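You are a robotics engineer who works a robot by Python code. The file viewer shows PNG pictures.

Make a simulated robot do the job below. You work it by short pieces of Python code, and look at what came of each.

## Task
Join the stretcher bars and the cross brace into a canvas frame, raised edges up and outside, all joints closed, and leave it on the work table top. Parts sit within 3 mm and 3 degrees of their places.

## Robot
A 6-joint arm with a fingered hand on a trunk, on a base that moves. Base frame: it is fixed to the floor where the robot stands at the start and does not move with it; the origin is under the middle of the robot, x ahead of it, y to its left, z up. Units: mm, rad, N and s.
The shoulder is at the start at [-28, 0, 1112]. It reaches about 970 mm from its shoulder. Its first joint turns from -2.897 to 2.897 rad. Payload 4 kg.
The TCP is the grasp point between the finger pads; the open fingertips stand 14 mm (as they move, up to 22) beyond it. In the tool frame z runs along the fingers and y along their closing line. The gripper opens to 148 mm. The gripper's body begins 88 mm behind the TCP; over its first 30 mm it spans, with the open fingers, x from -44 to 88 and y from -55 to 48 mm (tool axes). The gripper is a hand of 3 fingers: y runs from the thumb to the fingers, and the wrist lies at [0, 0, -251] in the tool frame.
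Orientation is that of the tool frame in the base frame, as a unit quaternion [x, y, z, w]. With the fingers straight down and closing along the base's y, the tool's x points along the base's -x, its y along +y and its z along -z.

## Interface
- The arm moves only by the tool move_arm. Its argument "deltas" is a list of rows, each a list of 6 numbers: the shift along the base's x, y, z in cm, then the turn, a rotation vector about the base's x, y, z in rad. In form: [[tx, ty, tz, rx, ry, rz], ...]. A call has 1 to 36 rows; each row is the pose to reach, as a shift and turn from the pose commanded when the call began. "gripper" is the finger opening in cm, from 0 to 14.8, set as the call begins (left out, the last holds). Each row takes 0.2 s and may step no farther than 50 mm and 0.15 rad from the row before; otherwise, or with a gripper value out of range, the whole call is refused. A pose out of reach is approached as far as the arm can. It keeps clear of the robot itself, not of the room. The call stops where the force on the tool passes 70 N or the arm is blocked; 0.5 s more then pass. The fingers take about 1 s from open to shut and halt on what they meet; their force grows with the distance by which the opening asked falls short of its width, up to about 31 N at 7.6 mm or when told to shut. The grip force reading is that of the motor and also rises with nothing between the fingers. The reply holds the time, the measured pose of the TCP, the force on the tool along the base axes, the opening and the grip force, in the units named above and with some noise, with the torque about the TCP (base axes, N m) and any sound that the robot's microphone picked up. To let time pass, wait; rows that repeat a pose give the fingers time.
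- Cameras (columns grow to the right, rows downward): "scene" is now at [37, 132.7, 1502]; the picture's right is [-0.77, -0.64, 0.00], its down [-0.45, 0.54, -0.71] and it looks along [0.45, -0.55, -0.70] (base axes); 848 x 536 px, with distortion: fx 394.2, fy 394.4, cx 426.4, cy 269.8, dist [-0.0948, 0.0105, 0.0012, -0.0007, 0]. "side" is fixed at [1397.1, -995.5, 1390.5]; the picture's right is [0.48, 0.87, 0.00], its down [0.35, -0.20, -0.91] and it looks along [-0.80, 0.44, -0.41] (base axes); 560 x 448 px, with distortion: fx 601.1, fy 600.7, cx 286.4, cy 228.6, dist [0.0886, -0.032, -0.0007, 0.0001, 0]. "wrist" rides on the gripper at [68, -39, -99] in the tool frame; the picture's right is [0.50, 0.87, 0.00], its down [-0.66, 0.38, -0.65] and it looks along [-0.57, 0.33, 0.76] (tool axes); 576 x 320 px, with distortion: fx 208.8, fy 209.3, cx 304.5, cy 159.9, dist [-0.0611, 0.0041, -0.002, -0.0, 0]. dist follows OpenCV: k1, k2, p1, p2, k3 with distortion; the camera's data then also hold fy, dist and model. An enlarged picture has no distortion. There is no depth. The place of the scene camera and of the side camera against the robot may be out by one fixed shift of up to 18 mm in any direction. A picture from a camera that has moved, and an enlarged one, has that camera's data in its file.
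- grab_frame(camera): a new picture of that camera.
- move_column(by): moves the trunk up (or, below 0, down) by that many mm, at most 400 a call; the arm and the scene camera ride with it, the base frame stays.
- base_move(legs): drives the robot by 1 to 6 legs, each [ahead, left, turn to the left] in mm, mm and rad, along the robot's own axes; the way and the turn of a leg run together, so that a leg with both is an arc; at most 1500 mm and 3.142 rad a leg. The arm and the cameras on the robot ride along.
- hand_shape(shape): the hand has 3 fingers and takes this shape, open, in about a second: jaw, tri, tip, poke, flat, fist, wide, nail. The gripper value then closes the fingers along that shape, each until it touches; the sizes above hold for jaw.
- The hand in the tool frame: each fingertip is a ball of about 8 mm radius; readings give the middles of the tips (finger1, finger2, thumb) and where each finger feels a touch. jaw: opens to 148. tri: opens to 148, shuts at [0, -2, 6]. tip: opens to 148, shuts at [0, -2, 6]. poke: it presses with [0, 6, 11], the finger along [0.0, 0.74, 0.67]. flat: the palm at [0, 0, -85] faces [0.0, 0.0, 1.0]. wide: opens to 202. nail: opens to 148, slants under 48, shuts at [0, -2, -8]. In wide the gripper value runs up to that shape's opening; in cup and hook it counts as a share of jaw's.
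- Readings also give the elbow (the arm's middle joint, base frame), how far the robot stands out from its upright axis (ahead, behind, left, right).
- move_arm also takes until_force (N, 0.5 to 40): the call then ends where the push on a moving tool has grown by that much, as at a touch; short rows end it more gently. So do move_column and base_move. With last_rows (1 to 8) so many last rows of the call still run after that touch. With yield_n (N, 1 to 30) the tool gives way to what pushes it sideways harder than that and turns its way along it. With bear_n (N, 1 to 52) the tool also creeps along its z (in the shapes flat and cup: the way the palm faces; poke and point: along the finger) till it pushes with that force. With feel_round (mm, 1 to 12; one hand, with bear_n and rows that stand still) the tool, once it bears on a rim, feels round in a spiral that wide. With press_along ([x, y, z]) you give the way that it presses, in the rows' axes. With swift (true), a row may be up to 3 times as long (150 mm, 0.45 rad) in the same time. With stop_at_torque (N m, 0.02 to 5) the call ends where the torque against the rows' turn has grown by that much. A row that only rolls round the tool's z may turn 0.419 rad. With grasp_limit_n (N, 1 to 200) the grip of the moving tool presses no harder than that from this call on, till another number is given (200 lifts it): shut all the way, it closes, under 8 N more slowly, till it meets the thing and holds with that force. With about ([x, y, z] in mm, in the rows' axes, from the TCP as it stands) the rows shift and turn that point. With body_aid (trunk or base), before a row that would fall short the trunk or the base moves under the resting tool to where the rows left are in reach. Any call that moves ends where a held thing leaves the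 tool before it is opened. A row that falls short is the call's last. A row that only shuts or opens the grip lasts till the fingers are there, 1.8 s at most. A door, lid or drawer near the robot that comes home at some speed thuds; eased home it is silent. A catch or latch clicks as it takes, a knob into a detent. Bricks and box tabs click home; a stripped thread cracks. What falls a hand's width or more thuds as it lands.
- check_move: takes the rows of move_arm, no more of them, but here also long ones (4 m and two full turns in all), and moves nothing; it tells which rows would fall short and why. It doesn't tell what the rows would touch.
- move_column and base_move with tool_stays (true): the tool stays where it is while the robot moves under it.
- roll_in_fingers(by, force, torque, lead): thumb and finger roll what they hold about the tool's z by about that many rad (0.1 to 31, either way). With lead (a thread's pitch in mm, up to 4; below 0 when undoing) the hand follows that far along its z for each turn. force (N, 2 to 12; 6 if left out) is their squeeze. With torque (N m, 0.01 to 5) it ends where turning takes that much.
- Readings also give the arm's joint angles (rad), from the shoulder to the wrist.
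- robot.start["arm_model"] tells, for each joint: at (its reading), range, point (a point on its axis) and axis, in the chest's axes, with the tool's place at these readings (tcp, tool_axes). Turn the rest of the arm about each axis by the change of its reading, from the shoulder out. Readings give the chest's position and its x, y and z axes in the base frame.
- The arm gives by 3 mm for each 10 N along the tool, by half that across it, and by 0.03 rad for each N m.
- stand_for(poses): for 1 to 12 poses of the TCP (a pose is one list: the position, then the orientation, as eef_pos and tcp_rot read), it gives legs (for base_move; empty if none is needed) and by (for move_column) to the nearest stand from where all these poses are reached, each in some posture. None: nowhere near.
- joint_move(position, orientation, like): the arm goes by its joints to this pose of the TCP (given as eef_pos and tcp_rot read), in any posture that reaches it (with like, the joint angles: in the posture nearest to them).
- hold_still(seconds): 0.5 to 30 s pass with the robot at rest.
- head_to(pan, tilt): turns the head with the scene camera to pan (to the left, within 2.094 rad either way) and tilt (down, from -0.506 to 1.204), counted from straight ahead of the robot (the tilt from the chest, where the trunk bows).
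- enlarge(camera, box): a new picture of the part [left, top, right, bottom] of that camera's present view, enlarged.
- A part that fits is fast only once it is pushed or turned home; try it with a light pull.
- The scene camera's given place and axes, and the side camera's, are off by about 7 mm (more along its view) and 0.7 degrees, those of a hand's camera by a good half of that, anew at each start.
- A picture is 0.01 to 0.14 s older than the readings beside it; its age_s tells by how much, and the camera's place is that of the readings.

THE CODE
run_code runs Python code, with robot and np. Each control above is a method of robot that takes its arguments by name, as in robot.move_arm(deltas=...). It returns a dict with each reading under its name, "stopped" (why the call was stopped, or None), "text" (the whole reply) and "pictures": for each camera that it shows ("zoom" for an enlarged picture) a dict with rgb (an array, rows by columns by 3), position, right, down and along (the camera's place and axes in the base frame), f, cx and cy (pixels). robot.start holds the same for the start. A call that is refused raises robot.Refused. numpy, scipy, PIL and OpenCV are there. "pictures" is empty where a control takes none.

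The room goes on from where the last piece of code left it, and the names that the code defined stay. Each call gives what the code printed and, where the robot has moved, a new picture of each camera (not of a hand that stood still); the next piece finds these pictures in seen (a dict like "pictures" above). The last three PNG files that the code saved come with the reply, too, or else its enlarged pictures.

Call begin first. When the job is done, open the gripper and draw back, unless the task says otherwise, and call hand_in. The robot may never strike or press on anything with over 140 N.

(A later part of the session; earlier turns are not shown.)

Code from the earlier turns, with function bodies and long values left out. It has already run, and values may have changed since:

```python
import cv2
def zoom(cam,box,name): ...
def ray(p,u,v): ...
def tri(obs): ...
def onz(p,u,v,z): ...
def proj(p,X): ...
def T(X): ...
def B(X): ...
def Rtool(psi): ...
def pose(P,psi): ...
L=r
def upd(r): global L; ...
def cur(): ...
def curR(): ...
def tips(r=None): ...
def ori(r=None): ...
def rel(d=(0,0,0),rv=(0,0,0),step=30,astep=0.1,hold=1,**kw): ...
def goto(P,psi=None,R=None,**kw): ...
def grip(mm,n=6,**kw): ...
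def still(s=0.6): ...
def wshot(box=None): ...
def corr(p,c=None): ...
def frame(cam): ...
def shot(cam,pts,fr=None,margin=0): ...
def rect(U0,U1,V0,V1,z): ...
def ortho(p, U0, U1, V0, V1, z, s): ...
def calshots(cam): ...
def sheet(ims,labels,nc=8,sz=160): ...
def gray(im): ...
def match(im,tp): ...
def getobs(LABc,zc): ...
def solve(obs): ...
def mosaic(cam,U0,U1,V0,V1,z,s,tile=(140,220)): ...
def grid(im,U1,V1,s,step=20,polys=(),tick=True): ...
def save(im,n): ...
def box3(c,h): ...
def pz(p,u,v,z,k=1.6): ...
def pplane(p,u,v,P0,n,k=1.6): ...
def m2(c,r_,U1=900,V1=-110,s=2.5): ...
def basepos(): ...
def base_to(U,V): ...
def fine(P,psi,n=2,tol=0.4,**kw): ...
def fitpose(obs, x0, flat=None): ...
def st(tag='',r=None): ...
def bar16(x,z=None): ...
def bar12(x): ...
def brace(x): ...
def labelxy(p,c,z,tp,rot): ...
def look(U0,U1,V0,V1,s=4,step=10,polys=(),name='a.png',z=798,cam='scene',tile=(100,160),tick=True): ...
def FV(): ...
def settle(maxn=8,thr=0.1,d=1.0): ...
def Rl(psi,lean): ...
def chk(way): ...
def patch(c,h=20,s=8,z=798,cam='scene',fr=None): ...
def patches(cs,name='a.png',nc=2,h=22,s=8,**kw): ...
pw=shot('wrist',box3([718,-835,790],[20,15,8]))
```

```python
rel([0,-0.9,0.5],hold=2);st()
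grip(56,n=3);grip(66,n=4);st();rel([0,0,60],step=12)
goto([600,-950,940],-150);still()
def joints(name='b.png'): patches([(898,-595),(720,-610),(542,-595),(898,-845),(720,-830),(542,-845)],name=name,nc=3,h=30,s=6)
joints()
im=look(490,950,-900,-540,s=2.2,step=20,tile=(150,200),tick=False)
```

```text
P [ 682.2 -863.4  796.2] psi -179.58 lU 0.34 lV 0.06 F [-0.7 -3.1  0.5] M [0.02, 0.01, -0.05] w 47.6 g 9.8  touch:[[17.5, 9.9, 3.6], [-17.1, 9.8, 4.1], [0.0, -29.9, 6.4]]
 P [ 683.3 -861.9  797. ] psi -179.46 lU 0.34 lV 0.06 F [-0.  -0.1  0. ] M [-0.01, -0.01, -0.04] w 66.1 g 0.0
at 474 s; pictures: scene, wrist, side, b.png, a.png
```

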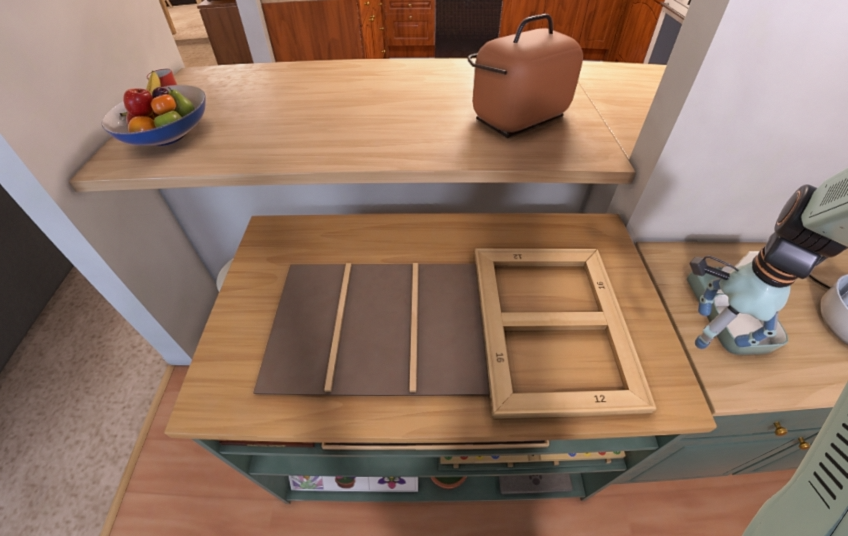

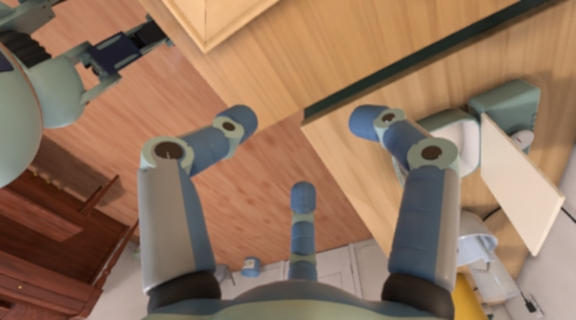

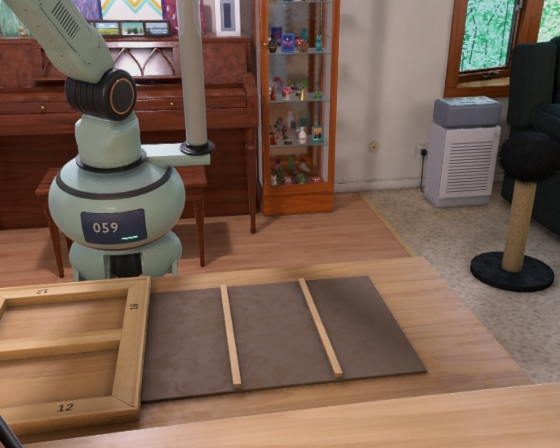

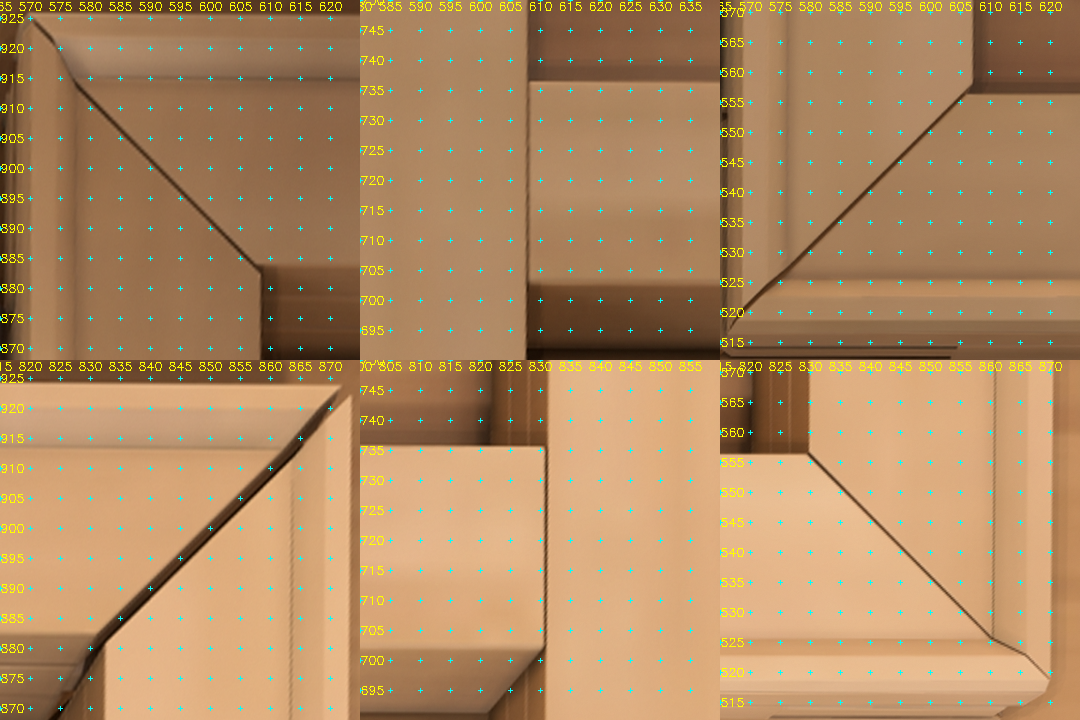

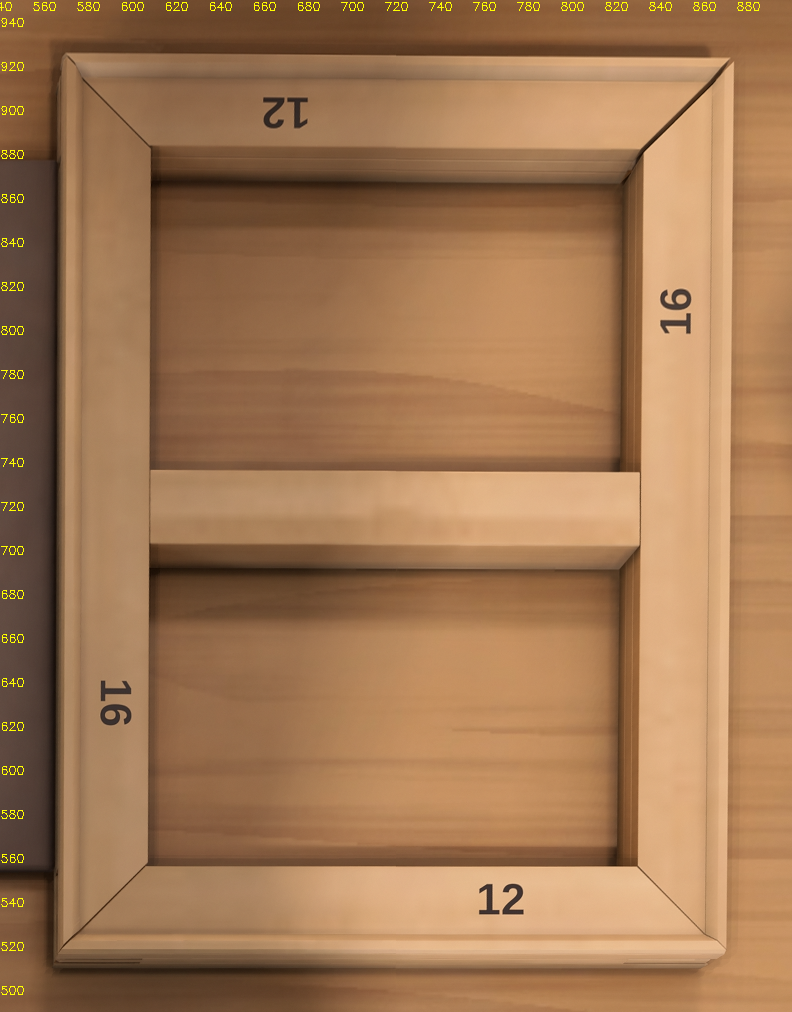

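```python
goto([680,-800,920],-180,gripper=11.0)
base_to(207,-592)
goto([780,-740,880],-230);goto([820,-725,860],-270);goto([873,-722,835],-270.2,hold=2);st();print(tips(),L['joint angles'],L['fingertips'])
```

```text
base [203.486, -590.764, -0.001] None
 P [ 873.7 -720.6  833.9] psi 89.75 lU 0.32 lV 0.05 F [ 0.1 -0.1  0.2] M [0.02, -0.0, 0.03] w 109.0 g 0.0 
[[ 841.7 -774.5  827.9]
 [ 843.  -666.5  827.7]
 [ 936.8 -721.   827.8]] [0.187, 1.164, 0.0, 0.632, 0.031, 1.199, 2.948] [[54.0, 31.8, 5.8], [-54.0, 31.0, 6.1], [0.1, -63.1, 6.5]]
at 483 s; pictures: scene, wrist, side
```

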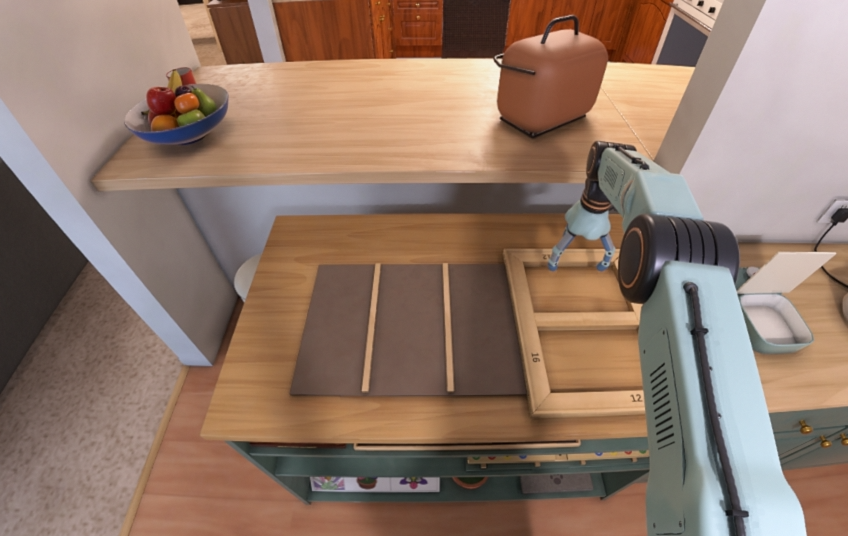

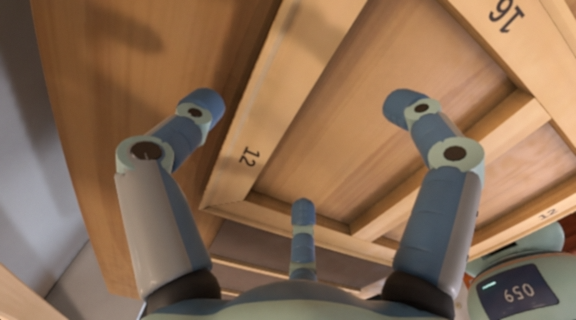

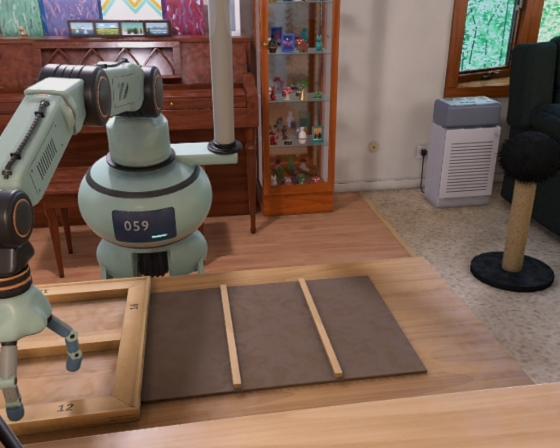

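```python
rel([0,0,797.8-cur()[2]],step=4,until_force=3,hold=2);st();print(tips())
def edgeU(c,h=8,z=798,fr=None,hv=12):
    p=shot('scene',rect(c[0]-h,c[0]+h,c[1]-hv,c[1]+hv,z),fr,margin=6)
    g=ortho(p,c[0]-h,c[0]+h,c[1]-hv,c[1]+hv,z,8)[...,0].astype(float).mean(1)
    d=np.abs(np.gradient(cv2.GaussianBlur(g[:,None],(0,0),1.5)[:,0]));i=int(np.argmax(d[4:-4]))+4
    w=d[i-3:i+4];return round(c[0]+h-float((np.arange(i-3,i+4)*w).sum()/w.sum())/8,2)
def edges(): 
    fr=frame('scene');return edgeU((924,-630),h=5,fr=fr),edgeU((736,-640),fr=fr),edgeU((556,-640),fr=fr)
print(edges())
rel([-3,0,0],step=1,hold=2);still(1.0);st();print(edges())
e0=edges()
for i in range(10):
    rel([-0.7,0,0],hold=1);still(1.0);st();e=edges();print(e)
    if FV()[0]>1.0 or e[1]<e0[1]-0.3: break
joints()
```

```text
P [ 873.9 -721.3  797.6] psi 89.84 lU 0.48 lV 0.08 F [-0.  -0.1 -0.6] M [0.01, 0.05, 0.01] w 109.0 g 0.0 
[[ 842.  -775.2  791.5]
 [ 843.1 -667.2  791.3]
 [ 937.1 -721.5  791.6]]
(925.26, 736.03, 556.04)
 P [ 871.4 -722.1  798.1] psi 89.84 lU 0.48 lV 0.08 F [-0.3 -0.1 -0.1] M [-0.01, -0.01, 0.0] w 109.0 g 0.0 
(925.27, 736.02, 556.03)
 P [ 871.4 -722.1  798.1] psi 89.84 lU 0.48 lV 0.08 F [0.1 0.1 0.1] M [0.02, 0.03, -0.05] w 109.0 g 0.2 
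(925.27, 736.02, 556.03)
 P [ 869.5 -722.   797.5] psi 89.84 lU 0.48 lV 0.08 F [ 0.5  0.3 -0.1] M [0.02, -0.0, -0.01] w 109.0 g 0.0 
(925.34, 736.1, 556.09)
 P [ 869.5 -722.   797.5] psi 89.84 lU 0.48 lV 0.08 F [ 0.3  0.2 -0.4] M [-0.02, -0.02, -0.02] w 109.0 g 0.1 
(925.34, 736.1, 556.09)
 P [ 868.6 -722.6  798.7] psi 89.84 lU 0.48 lV 0.08 F [-0.1  0.1  0.1] M [0.0, -0.03, 0.02] w 109.1 g 0.0 
(924.75, 736.12, 556.12)
 P [ 868.3 -722.8  797.4] psi 89.91 lU 0.32 lV 0.05 F [ 0.6 -0.1 -0.2] M [-0.02, -0.04, 0.0] w 109.0 g 0.0  touch:[None, None, [0.0, -56.2, 5.0]]
(924.24, 736.03, 556.1)
 P [ 866.9 -722.4  797.7] psi 89.91 lU 0.39 lV 0.15 F [ 1.  -0.1  0. ] M [-0.02, -0.01, 0.04] w 109.5 g 0.1  touch:[None, None, [-0.5, -57.2, 5.8]]
(924.27, 736.23, 556.14)
 P [ 865.9 -722.5  798.3] psi 89.91 lU 0.32 lV 0.05 F [ 1.7 -0.3 -0.2] M [0.01, 0.0, 0.0] w 109.3 g 0.0  touch:[None, None, [0.8, -55.4, 4.6]]
(922.6, 735.5, 555.73)
at 499 s; pictures: scene, wrist, side, b.png
```

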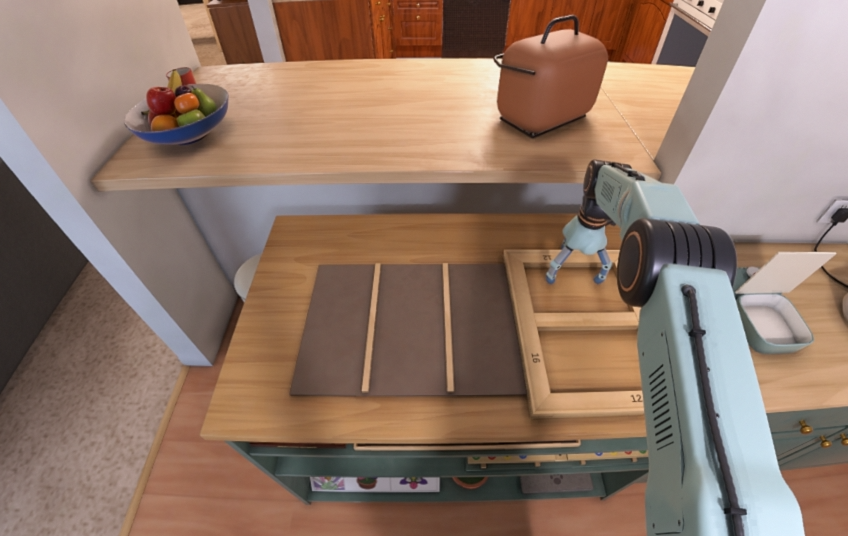

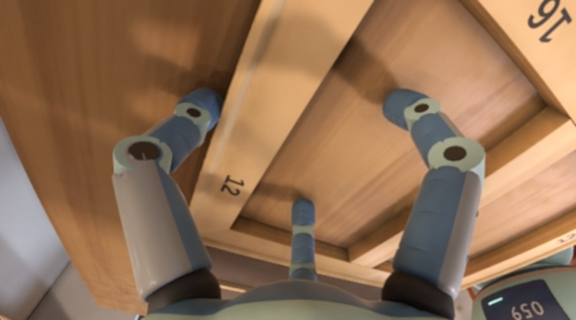

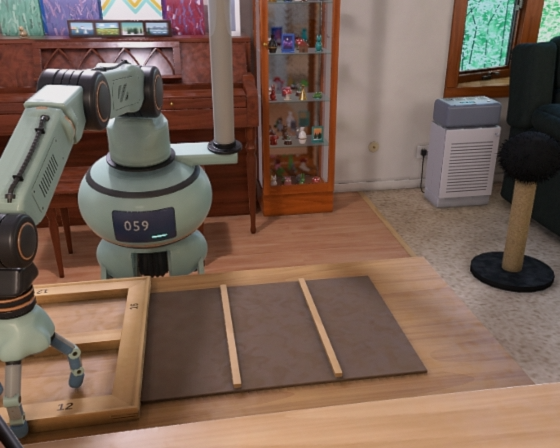

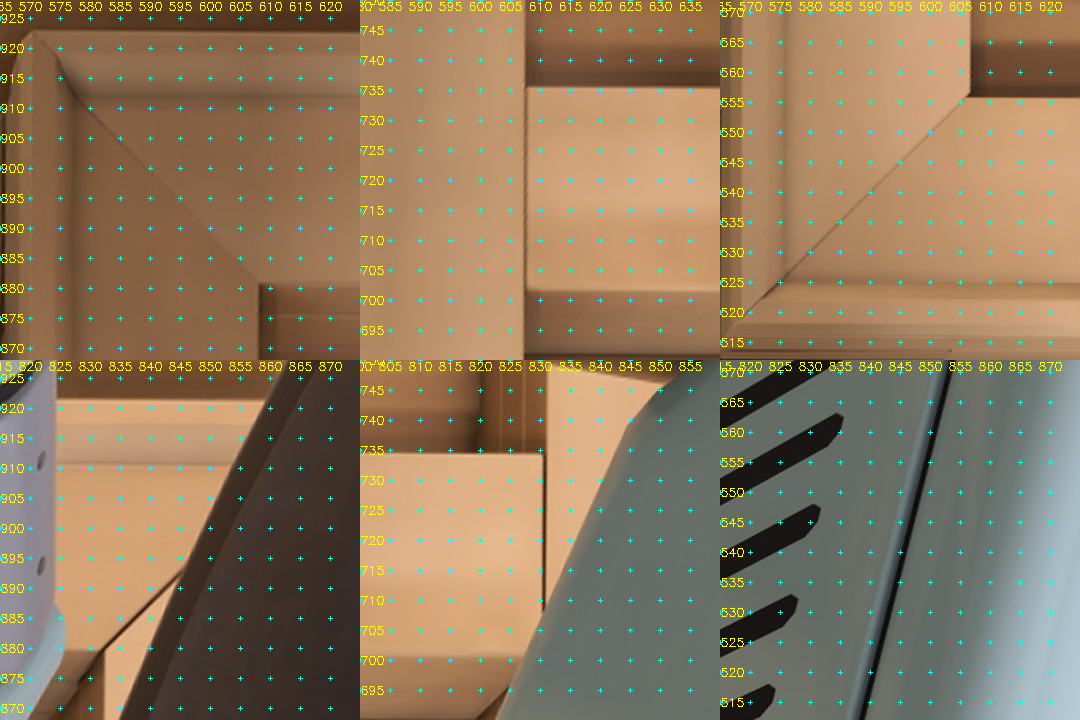

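```python
rel([4,0,0],step=2);rel([-3,0,45],step=12)
goto([780,-740,900],-225);goto([680,-800,930],-180)
base_to(205,-760)
goto([560,-950,960],-170);still()
joints()
im=look(490,950,-900,-540,s=2.2,step=20,tile=(150,200),tick=False)
```

```text
base [205.432, -762.502, 0.002] None
at 509 s; pictures: scene, wrist, side, b.png, a.png
```

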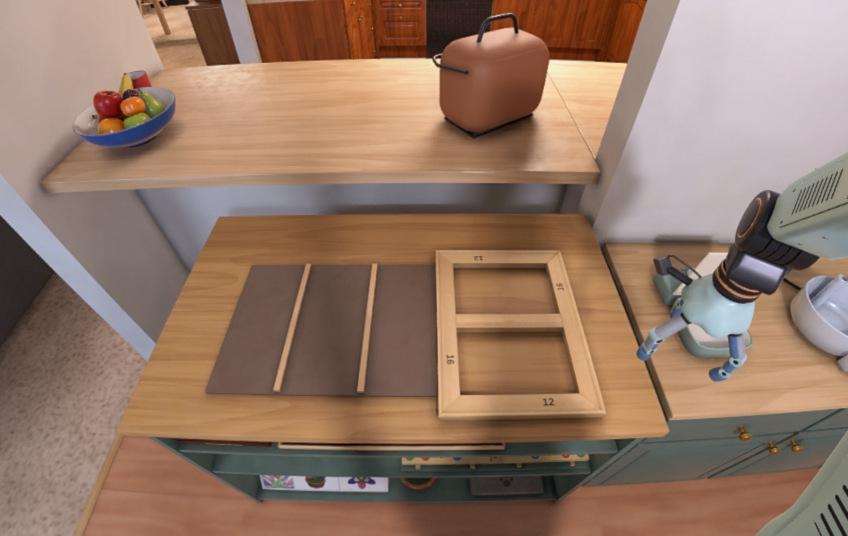

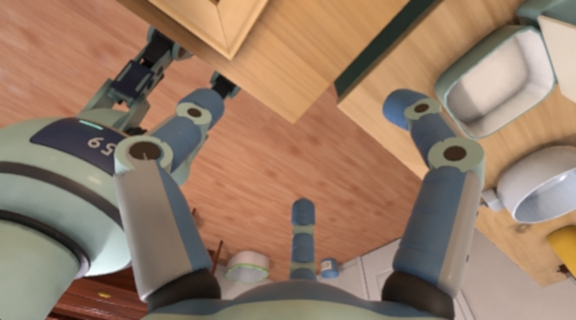

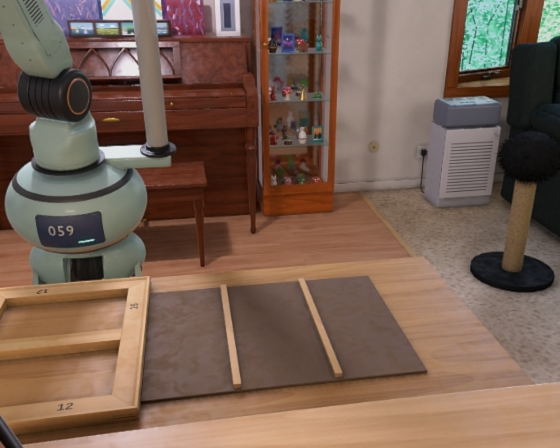

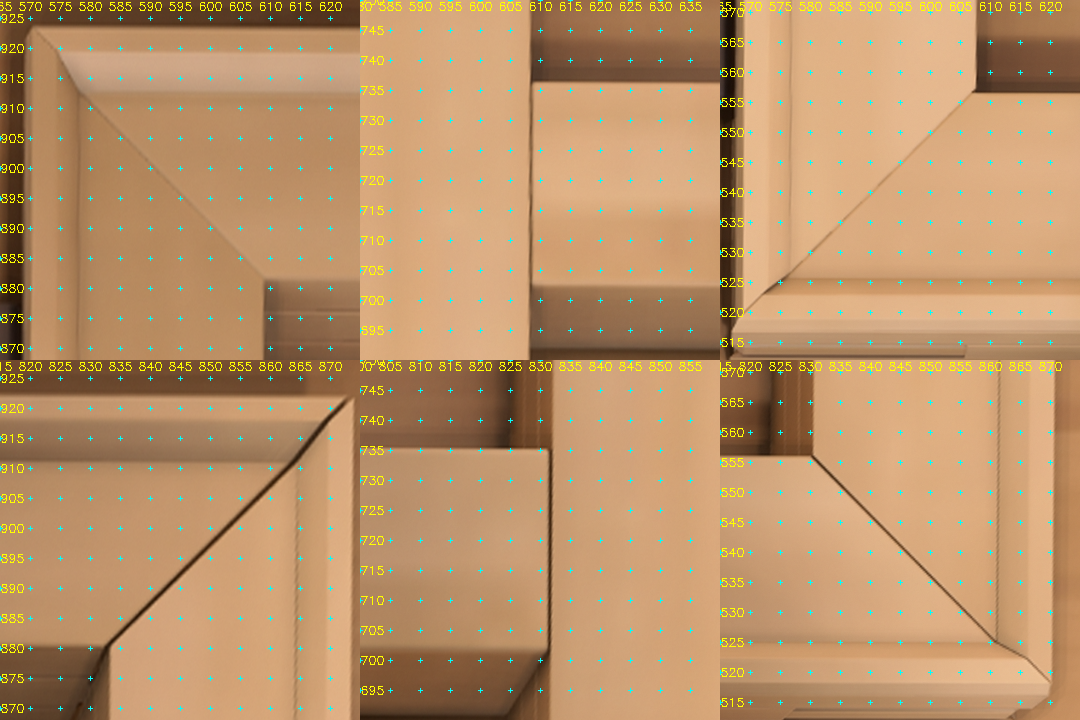

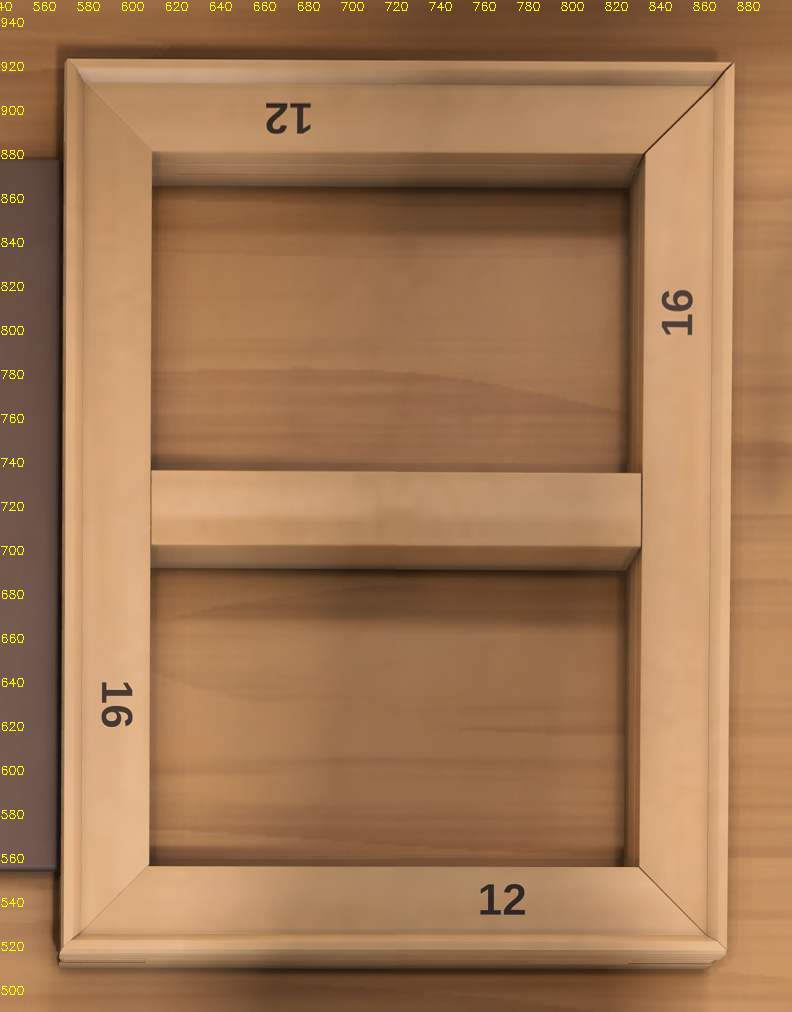

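```python
goto([700,-850,920],-90,gripper=9.0);goto([808,-833,880],-0.3);goto([808,-833,830],-0.3,hold=2);st();print(tips())
rel([0,0,797.8-cur()[2]],step=4,until_force=3,hold=2);st();print(tips())
rel([0,3,0],step=1,hold=1);still(1.0);st()
for i in range(10):
    rel([0,0.7,0],hold=1);still(0.8);st()
    if FV()[1]<-2.6: break
rel([0,-5,0],step=2);rel([0,0,50],step=12)
goto([680,-880,930],-90);goto([560,-950,960],-150);still()
joints()
```

```text
P [ 808.  -831.1  830.9] psi -0.39 lU 0.04 lV -0.23 F [ 0.1 -0.3 -0.4] M [0.02, 0.04, 0.0] w 89.4 g 0.0 
[[ 762.6 -805.2  825.2]
 [ 854.7 -805.2  825.4]
 [ 807.2 -884.4  824.8]]
 P [ 809.5 -832.   797.6] psi -0.39 lU 0.04 lV -0.23 F [0.4 0.4 0. ] M [0.04, -0.02, -0.02] w 89.4 g 0.1 
[[ 764.1 -806.   791.9]
 [ 856.2 -806.   792.1]
 [ 808.8 -885.2  791.5]]
 P [ 808.6 -830.4  797. ] psi -0.39 lU 0.04 lV -0.23 F [ 0.2 -0.1  0.3] M [0.04, 0.01, 0.02] w 89.4 g 0.1 
 P [ 809.4 -828.7  796.7] psi -0.39 lU 0.04 lV -0.23 F [ 0.1 -0.2 -0.3] M [-0.0, 0.03, 0.0] w 89.4 g 0.1 
 P [ 809.4 -828.7  796.7] psi -0.39 lU 0.04 lV -0.23 F [ 0.1 -0.2  0. ] M [0.06, 0.0, 0.0] w 89.4 g 0.0 
 P [ 808.6 -828.8  796.2] psi -0.39 lU 0.04 lV -0.23 F [-0.1 -0.7  0.2] M [0.01, 0.01, 0.0] w 89.8 g 0.0  touch:[None, None, [-0.5, -43.8, 5.8]]
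 P [ 808.9 -827.1  796.5] psi -0.39 lU 0.04 lV -0.23 F [-0.2 -0.8 -0. ] M [0.02, 0.02, -0.01] w 90.1 g 0.1  touch:[None, None, [0.3, -45.5, 6.7]]
 P [ 809.7 -825.8  797. ] psi -0.39 lU 0.04 lV -0.23 F [ 0.1 -1.1  0.2] M [0.01, -0.02, 0.01] w 90.3 g 0.1  touch:[None, None, [0.2, -46.6, 5.9]]
 P [ 808.6 -825.4  796.8] psi -0.39 lU 0.02 lV -0.11 F [ 0.4 -1.5  0.2] M [0.02, -0.0, 0.02] w 88.8 g 0.1  touch:[None, None, [0.1, -46.4, 5.3]]
 P [ 808.4 -825.4  796.3] psi -0.39 lU 0.04 lV -0.23 F [ 0.3 -1.9  0.5] M [-0.0, 0.01, 0.02] w 90.0 g 0.0  touch:[None, None, [-0.2, -47.1, 6.3]]
 P [ 808.4 -825.1  796.4] psi -0.39 lU 0.04 lV -0.23 F [ 0.4 -2.6  0.1] M [-0.06, -0.01, 0.03] w 90.8 g 0.0  touch:[None, None, [-0.1, -47.4, 5.8]]
at 542 s; pictures: scene, wrist, side, b.png
```

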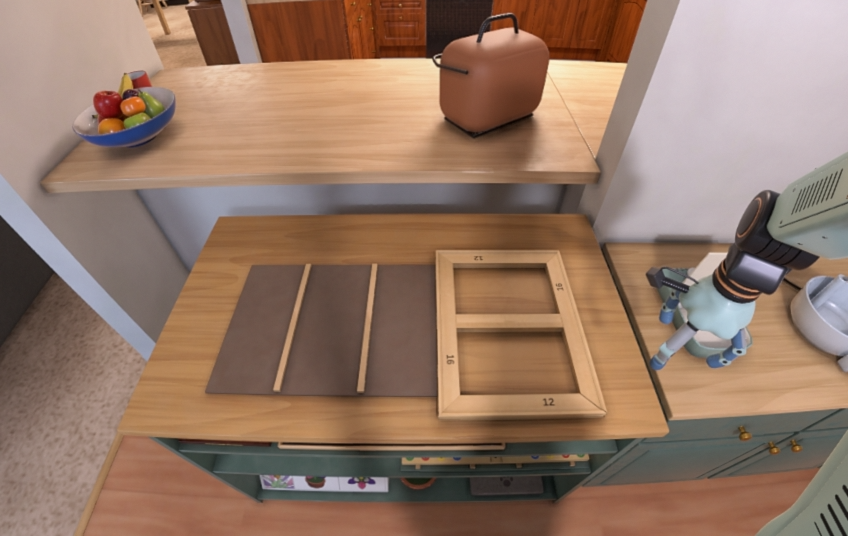

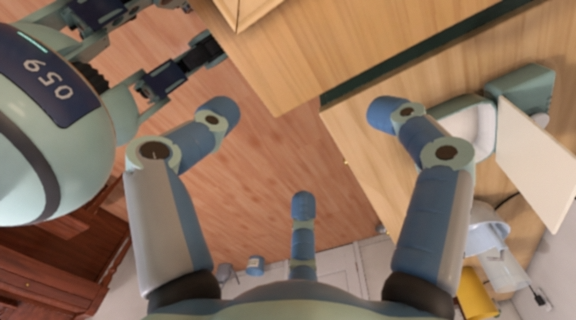

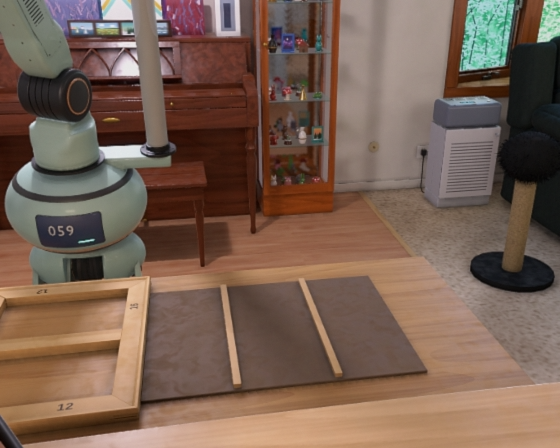

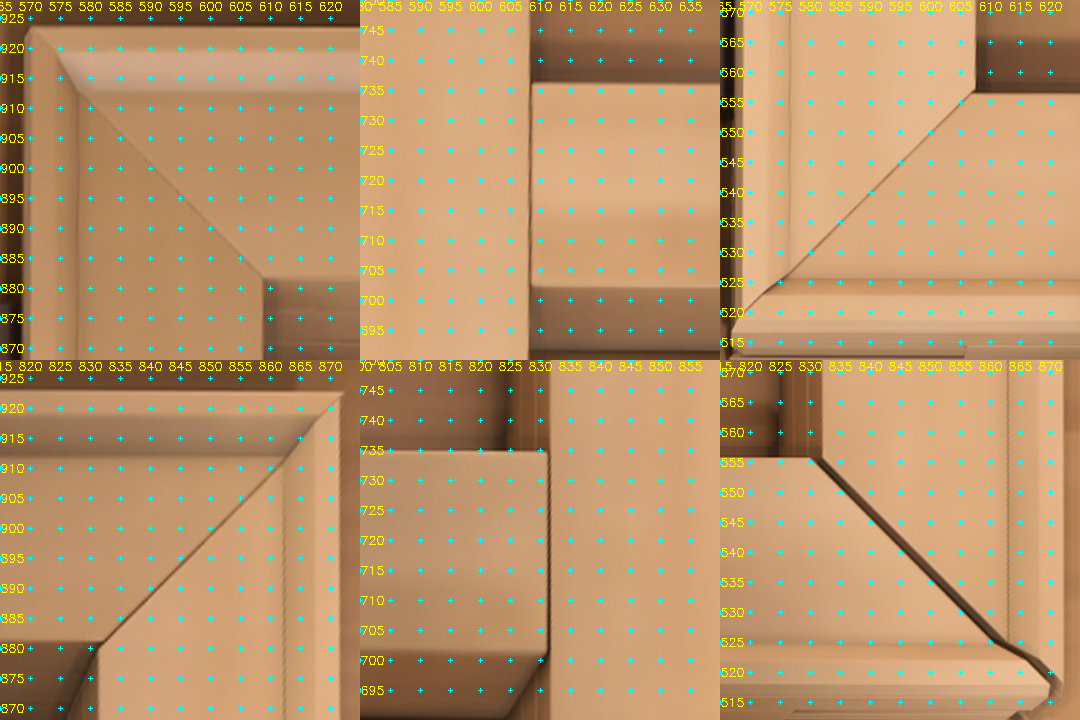

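```python
def edgeV(c,h=3.5,z=798,fr=None,hu=10):
    p=shot('scene',rect(c[0]-hu,c[0]+hu,c[1]-h,c[1]+h,z),fr,margin=8)
    g=ortho(p,c[0]-hu,c[0]+hu,c[1]-h,c[1]+h,z,8)[...,0].astype(float).mean(0)
    d=np.abs(np.gradient(cv2.GaussianBlur(g[:,None],(0,0),1.5)[:,0]));i=int(np.argmax(d[4:-4]))+4
    w=d[i-3:i+4];return round(c[1]+h-float((np.arange(i-3,i+4)*w).sum()/w.sum())/8,2)
def widths(Us=(858,780,650,580)):
    fr=frame('scene');return [round(edgeV((U,-608.3),fr=fr)-edgeV((U,-832.3),h=2.5,fr=fr),2) for U in Us]
print(widths())
goto([640,-850,900],-70);goto([632,-833,870],-0.3);goto([632,-833,830],-0.3,hold=2);st();print(tips())
rel([0,0,797.5-cur()[2]],step=4,until_force=3,hold=2);st();print(tips())
print(widths())
joints()
```

```text
[222.67, 223.15, 223.9, 224.37]
 P [ 631.5 -831.   829.8] psi -0.61 lU 0.17 lV -0.32 F [ 0.1  0.4 -1. ] M [-0.01, -0.05, -0.02] w 89.7 g 0.1 
[[ 586.2 -804.8  823.9]
 [ 677.3 -804.5  823.8]
 [ 630.4 -884.3  823.6]]
 P [ 633.1 -832.1  797.1] psi -0.61 lU 0.17 lV -0.32 F [ 0.1 -0.4 -0.1] M [0.01, 0.0, -0.04] w 89.7 g 0.1 
[[ 587.8 -805.9  791.2]
 [ 678.9 -805.6  791.1]
 [ 632.1 -885.4  790.9]]
[222.65, 223.13, 223.97, 224.38]
at 552 s; pictures: scene, wrist, side, b.png
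```

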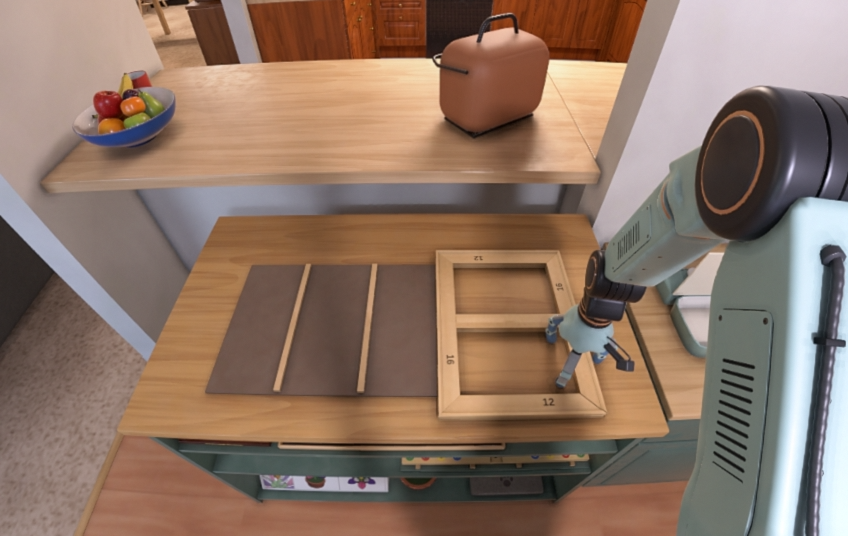

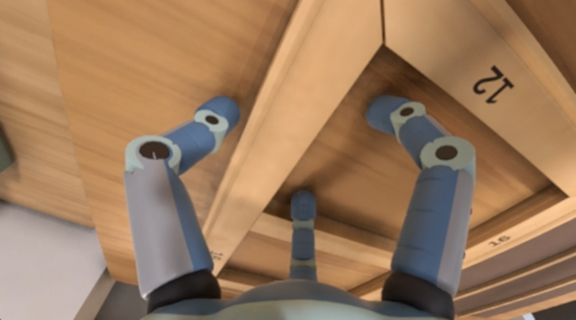

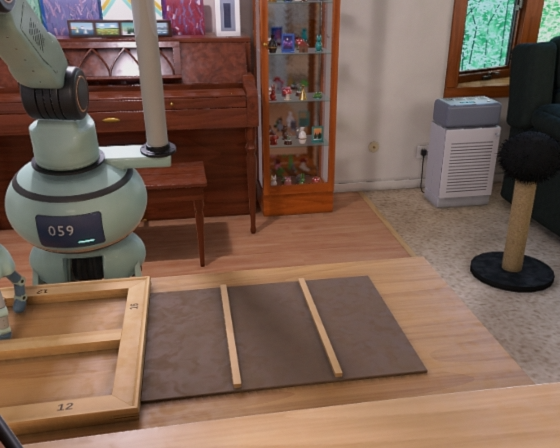

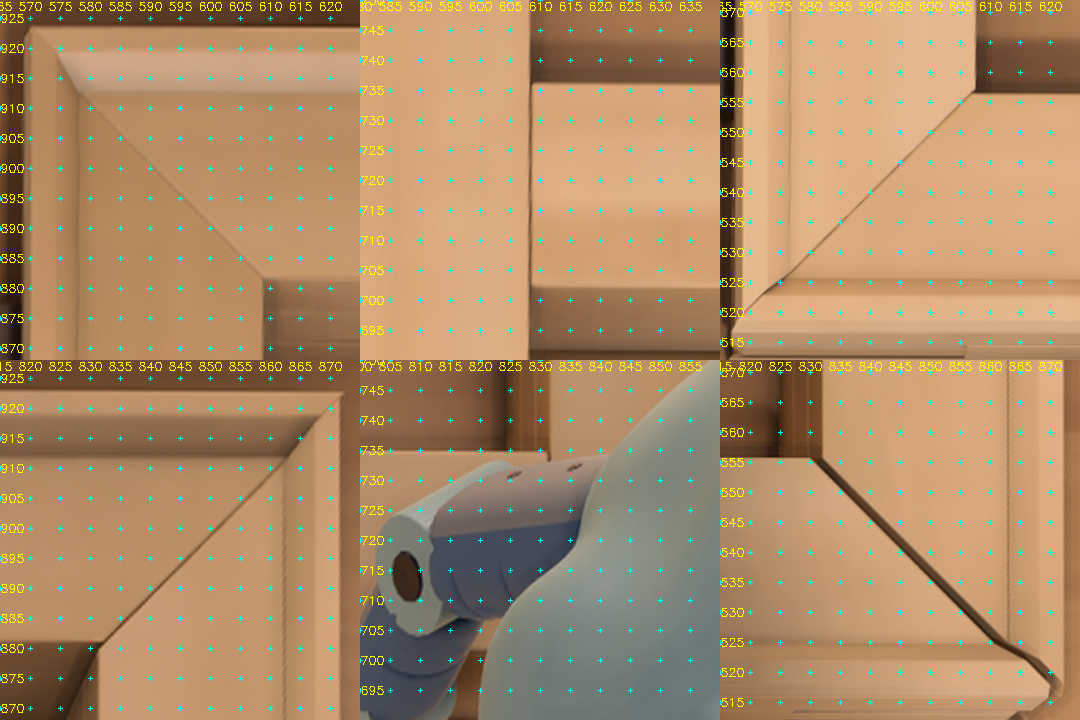

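```python
rel([0,2,0],step=1,hold=2);print(widths((858,580)))
for i in range(20):
    rel([0,0.35,0],hold=2);w_=widths((858,580));print(FV(),cur(),w_)
    if w_[1]-w_[0]<0.45 or FV()[1]<-2: break
rel([0,-4,0],step=2);rel([0,0,50],step=12)
goto([680,-880,930],-90);goto([560,-950,960],-150);still()
print(widths());joints()
```

```text
[222.66, 224.39]
[0.3 0.4 0.1] [ 631.2 -829.9  796.8] [222.67, 224.39]
[ 0.1  0.2 -0.2] [ 631.2 -829.9  796.8] [222.72, 224.44]
[-0.3  0.1 -0.6] [ 631.2 -829.9  796.8] [222.72, 224.44]
[-0.1 -0.5 -0. ] [ 630.9 -828.4  797.9] [222.66, 224.39]
[ 0.3 -0.5  0. ] [ 630.9 -828.4  797.9] [222.73, 224.44]
[ 0.2 -0.3  0.1] [ 630.9 -828.4  797.9] [222.73, 224.44]
[ 0.2 -0.  -0.1] [ 630.9 -828.4  797.9] [222.73, 224.39]
[ 0.  -0.1 -0. ] [ 631.2 -828.1  795.6] [222.72, 224.39]
[-0.3 -0.2  0.3] [ 631.2 -828.1  795.5] [222.67, 224.38]
[ 0.1 -0.8 -0.7] [ 631.5 -825.4  796.1] [222.66, 224.37]
[-0.3 -0.9 -0.1] [ 631.5 -825.7  796.3] [222.66, 224.36]
[ 0.2 -1.   0.6] [ 632.  -825.3  796.4] [223.76, 223.0]
[223.77, 223.54, 223.14, 222.95]
at 570 s; pictures: scene, wrist, side, b.png
```

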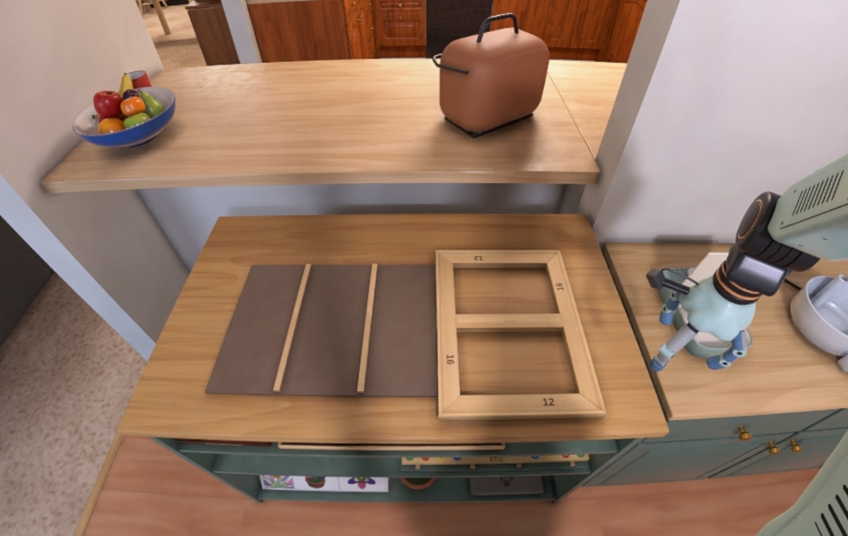

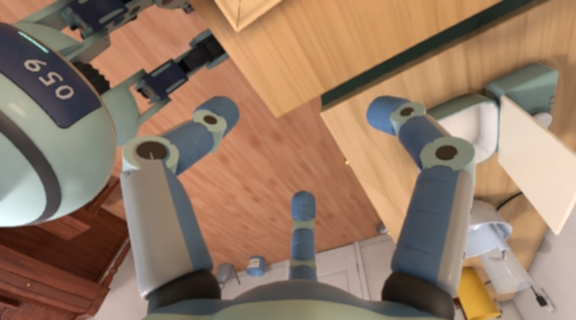

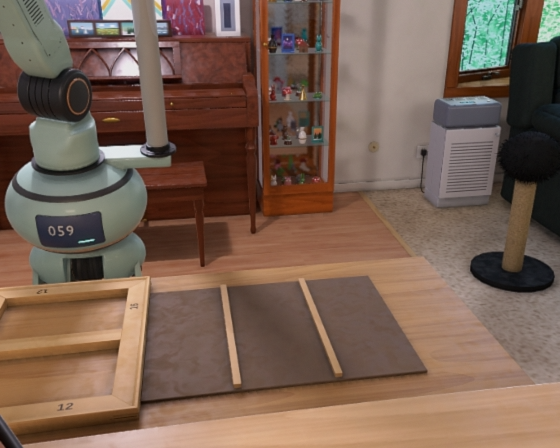

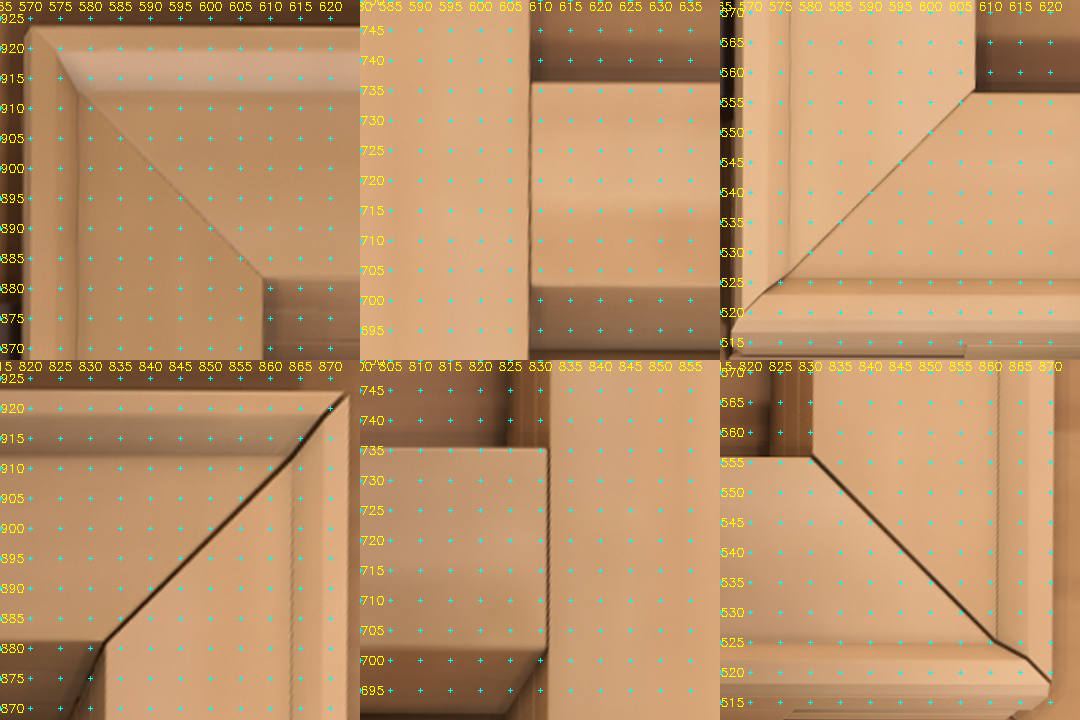

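```python
goto([680,-850,920],-180,gripper=11.0)
base_to(208,-615)
goto([780,-760,880],-230);goto([820,-750,860],-270);goto([872,-742,835],-270.2,hold=2);st();print(tips(),L['joint angles'])
rel([0,0,797.8-cur()[2]],step=4,until_force=3,hold=2);st();print(tips())
e0=edges();print(e0)
for i in range(16):
    rel([-0.5,0,0],hold=1);still(0.8);e=edges();print(FV(),cur(),e)
    if FV()[0]>1.3 or e[1]<e0[1]-0.3: break
rel([4,0,0],step=2);rel([-3,0,45],step=12)
goto([780,-760,900],-225);goto([680,-820,930],-180)
base_to(205,-760)
goto([560,-950,960],-150);still()
print(widths());joints()
im=look(490,950,-900,-540,s=2.2,step=20,tile=(150,200),tick=False)
```

```text
base [205.897, -615.799, 0.003] None
 P [ 870.7 -741.2  835. ] psi 89.84 lU -0.05 lV 0.32 F [0.8 0.6 0.1] M [-0.02, -0.02, 0.0] w 108.9 g 0.1 
[[ 839.9 -796.1  828.9]
 [ 839.8 -686.8  829.2]
 [ 933.4 -741.6  828.7]] [0.194, 1.134, 0.0, 0.691, 0.037, 1.175, 2.944]
 P [ 871.4 -741.8  797.7] psi 89.84 lU 0.01 lV 0.41 F [ 0.2 -0.  -0.3] M [0.01, -0.02, 0.01] w 108.9 g 0.1 
[[ 840.6 -796.6  791.5]
 [ 840.5 -687.3  792. ]
 [ 934.1 -742.2  791.5]]
(922.78, 735.62, 555.85)
[-0.1 -0.2 -0.3] [ 871.4 -741.8  797.8] (922.78, 735.61, 555.84)
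[ 0.  -0.1 -0. ] [ 871.7 -740.3  797.5] (922.78, 735.62, 555.84)
[-0.5  0.3  0.1] [ 871.7 -740.3  797.5] (922.78, 735.61, 555.84)
[-0.4  0.  -0. ] [ 870.4 -741.1  797.5] (922.78, 735.61, 555.84)
[0.1 0.3 0.1] [ 870.4 -741.2  797.5] (922.78, 735.61, 555.84)
[-0.3 -0.   0. ] [ 869.6 -740.4  797.9] (922.78, 735.61, 555.84)
[0.  0.3 0. ] [ 867.2 -740.4  798. ] (922.78, 735.62, 555.85)
[-0.3  0.  -0.1] [ 868.  -741.7  796.8] (922.78, 735.62, 555.85)
[-0.   0.1 -0.3] [ 867.3 -740.5  797.8] (922.76, 735.59, 555.76)
[0.2 0.2 0. ] [ 867.3 -740.5  797.8] (922.75, 735.59, 555.76)
[ 0.6 -0.   0.1] [ 865.8 -741.7  797.6] (922.76, 735.63, 555.79)
[ 1.4  0.2 -0.1] [ 864.9 -741.6  797.2] (922.73, 735.39, 555.78)
base [208.229, -756.628, 0.002] None
[223.8, 223.63, 223.16, 223.01]
at 608 s; pictures: scene, wrist, side, b.png, a.png
```

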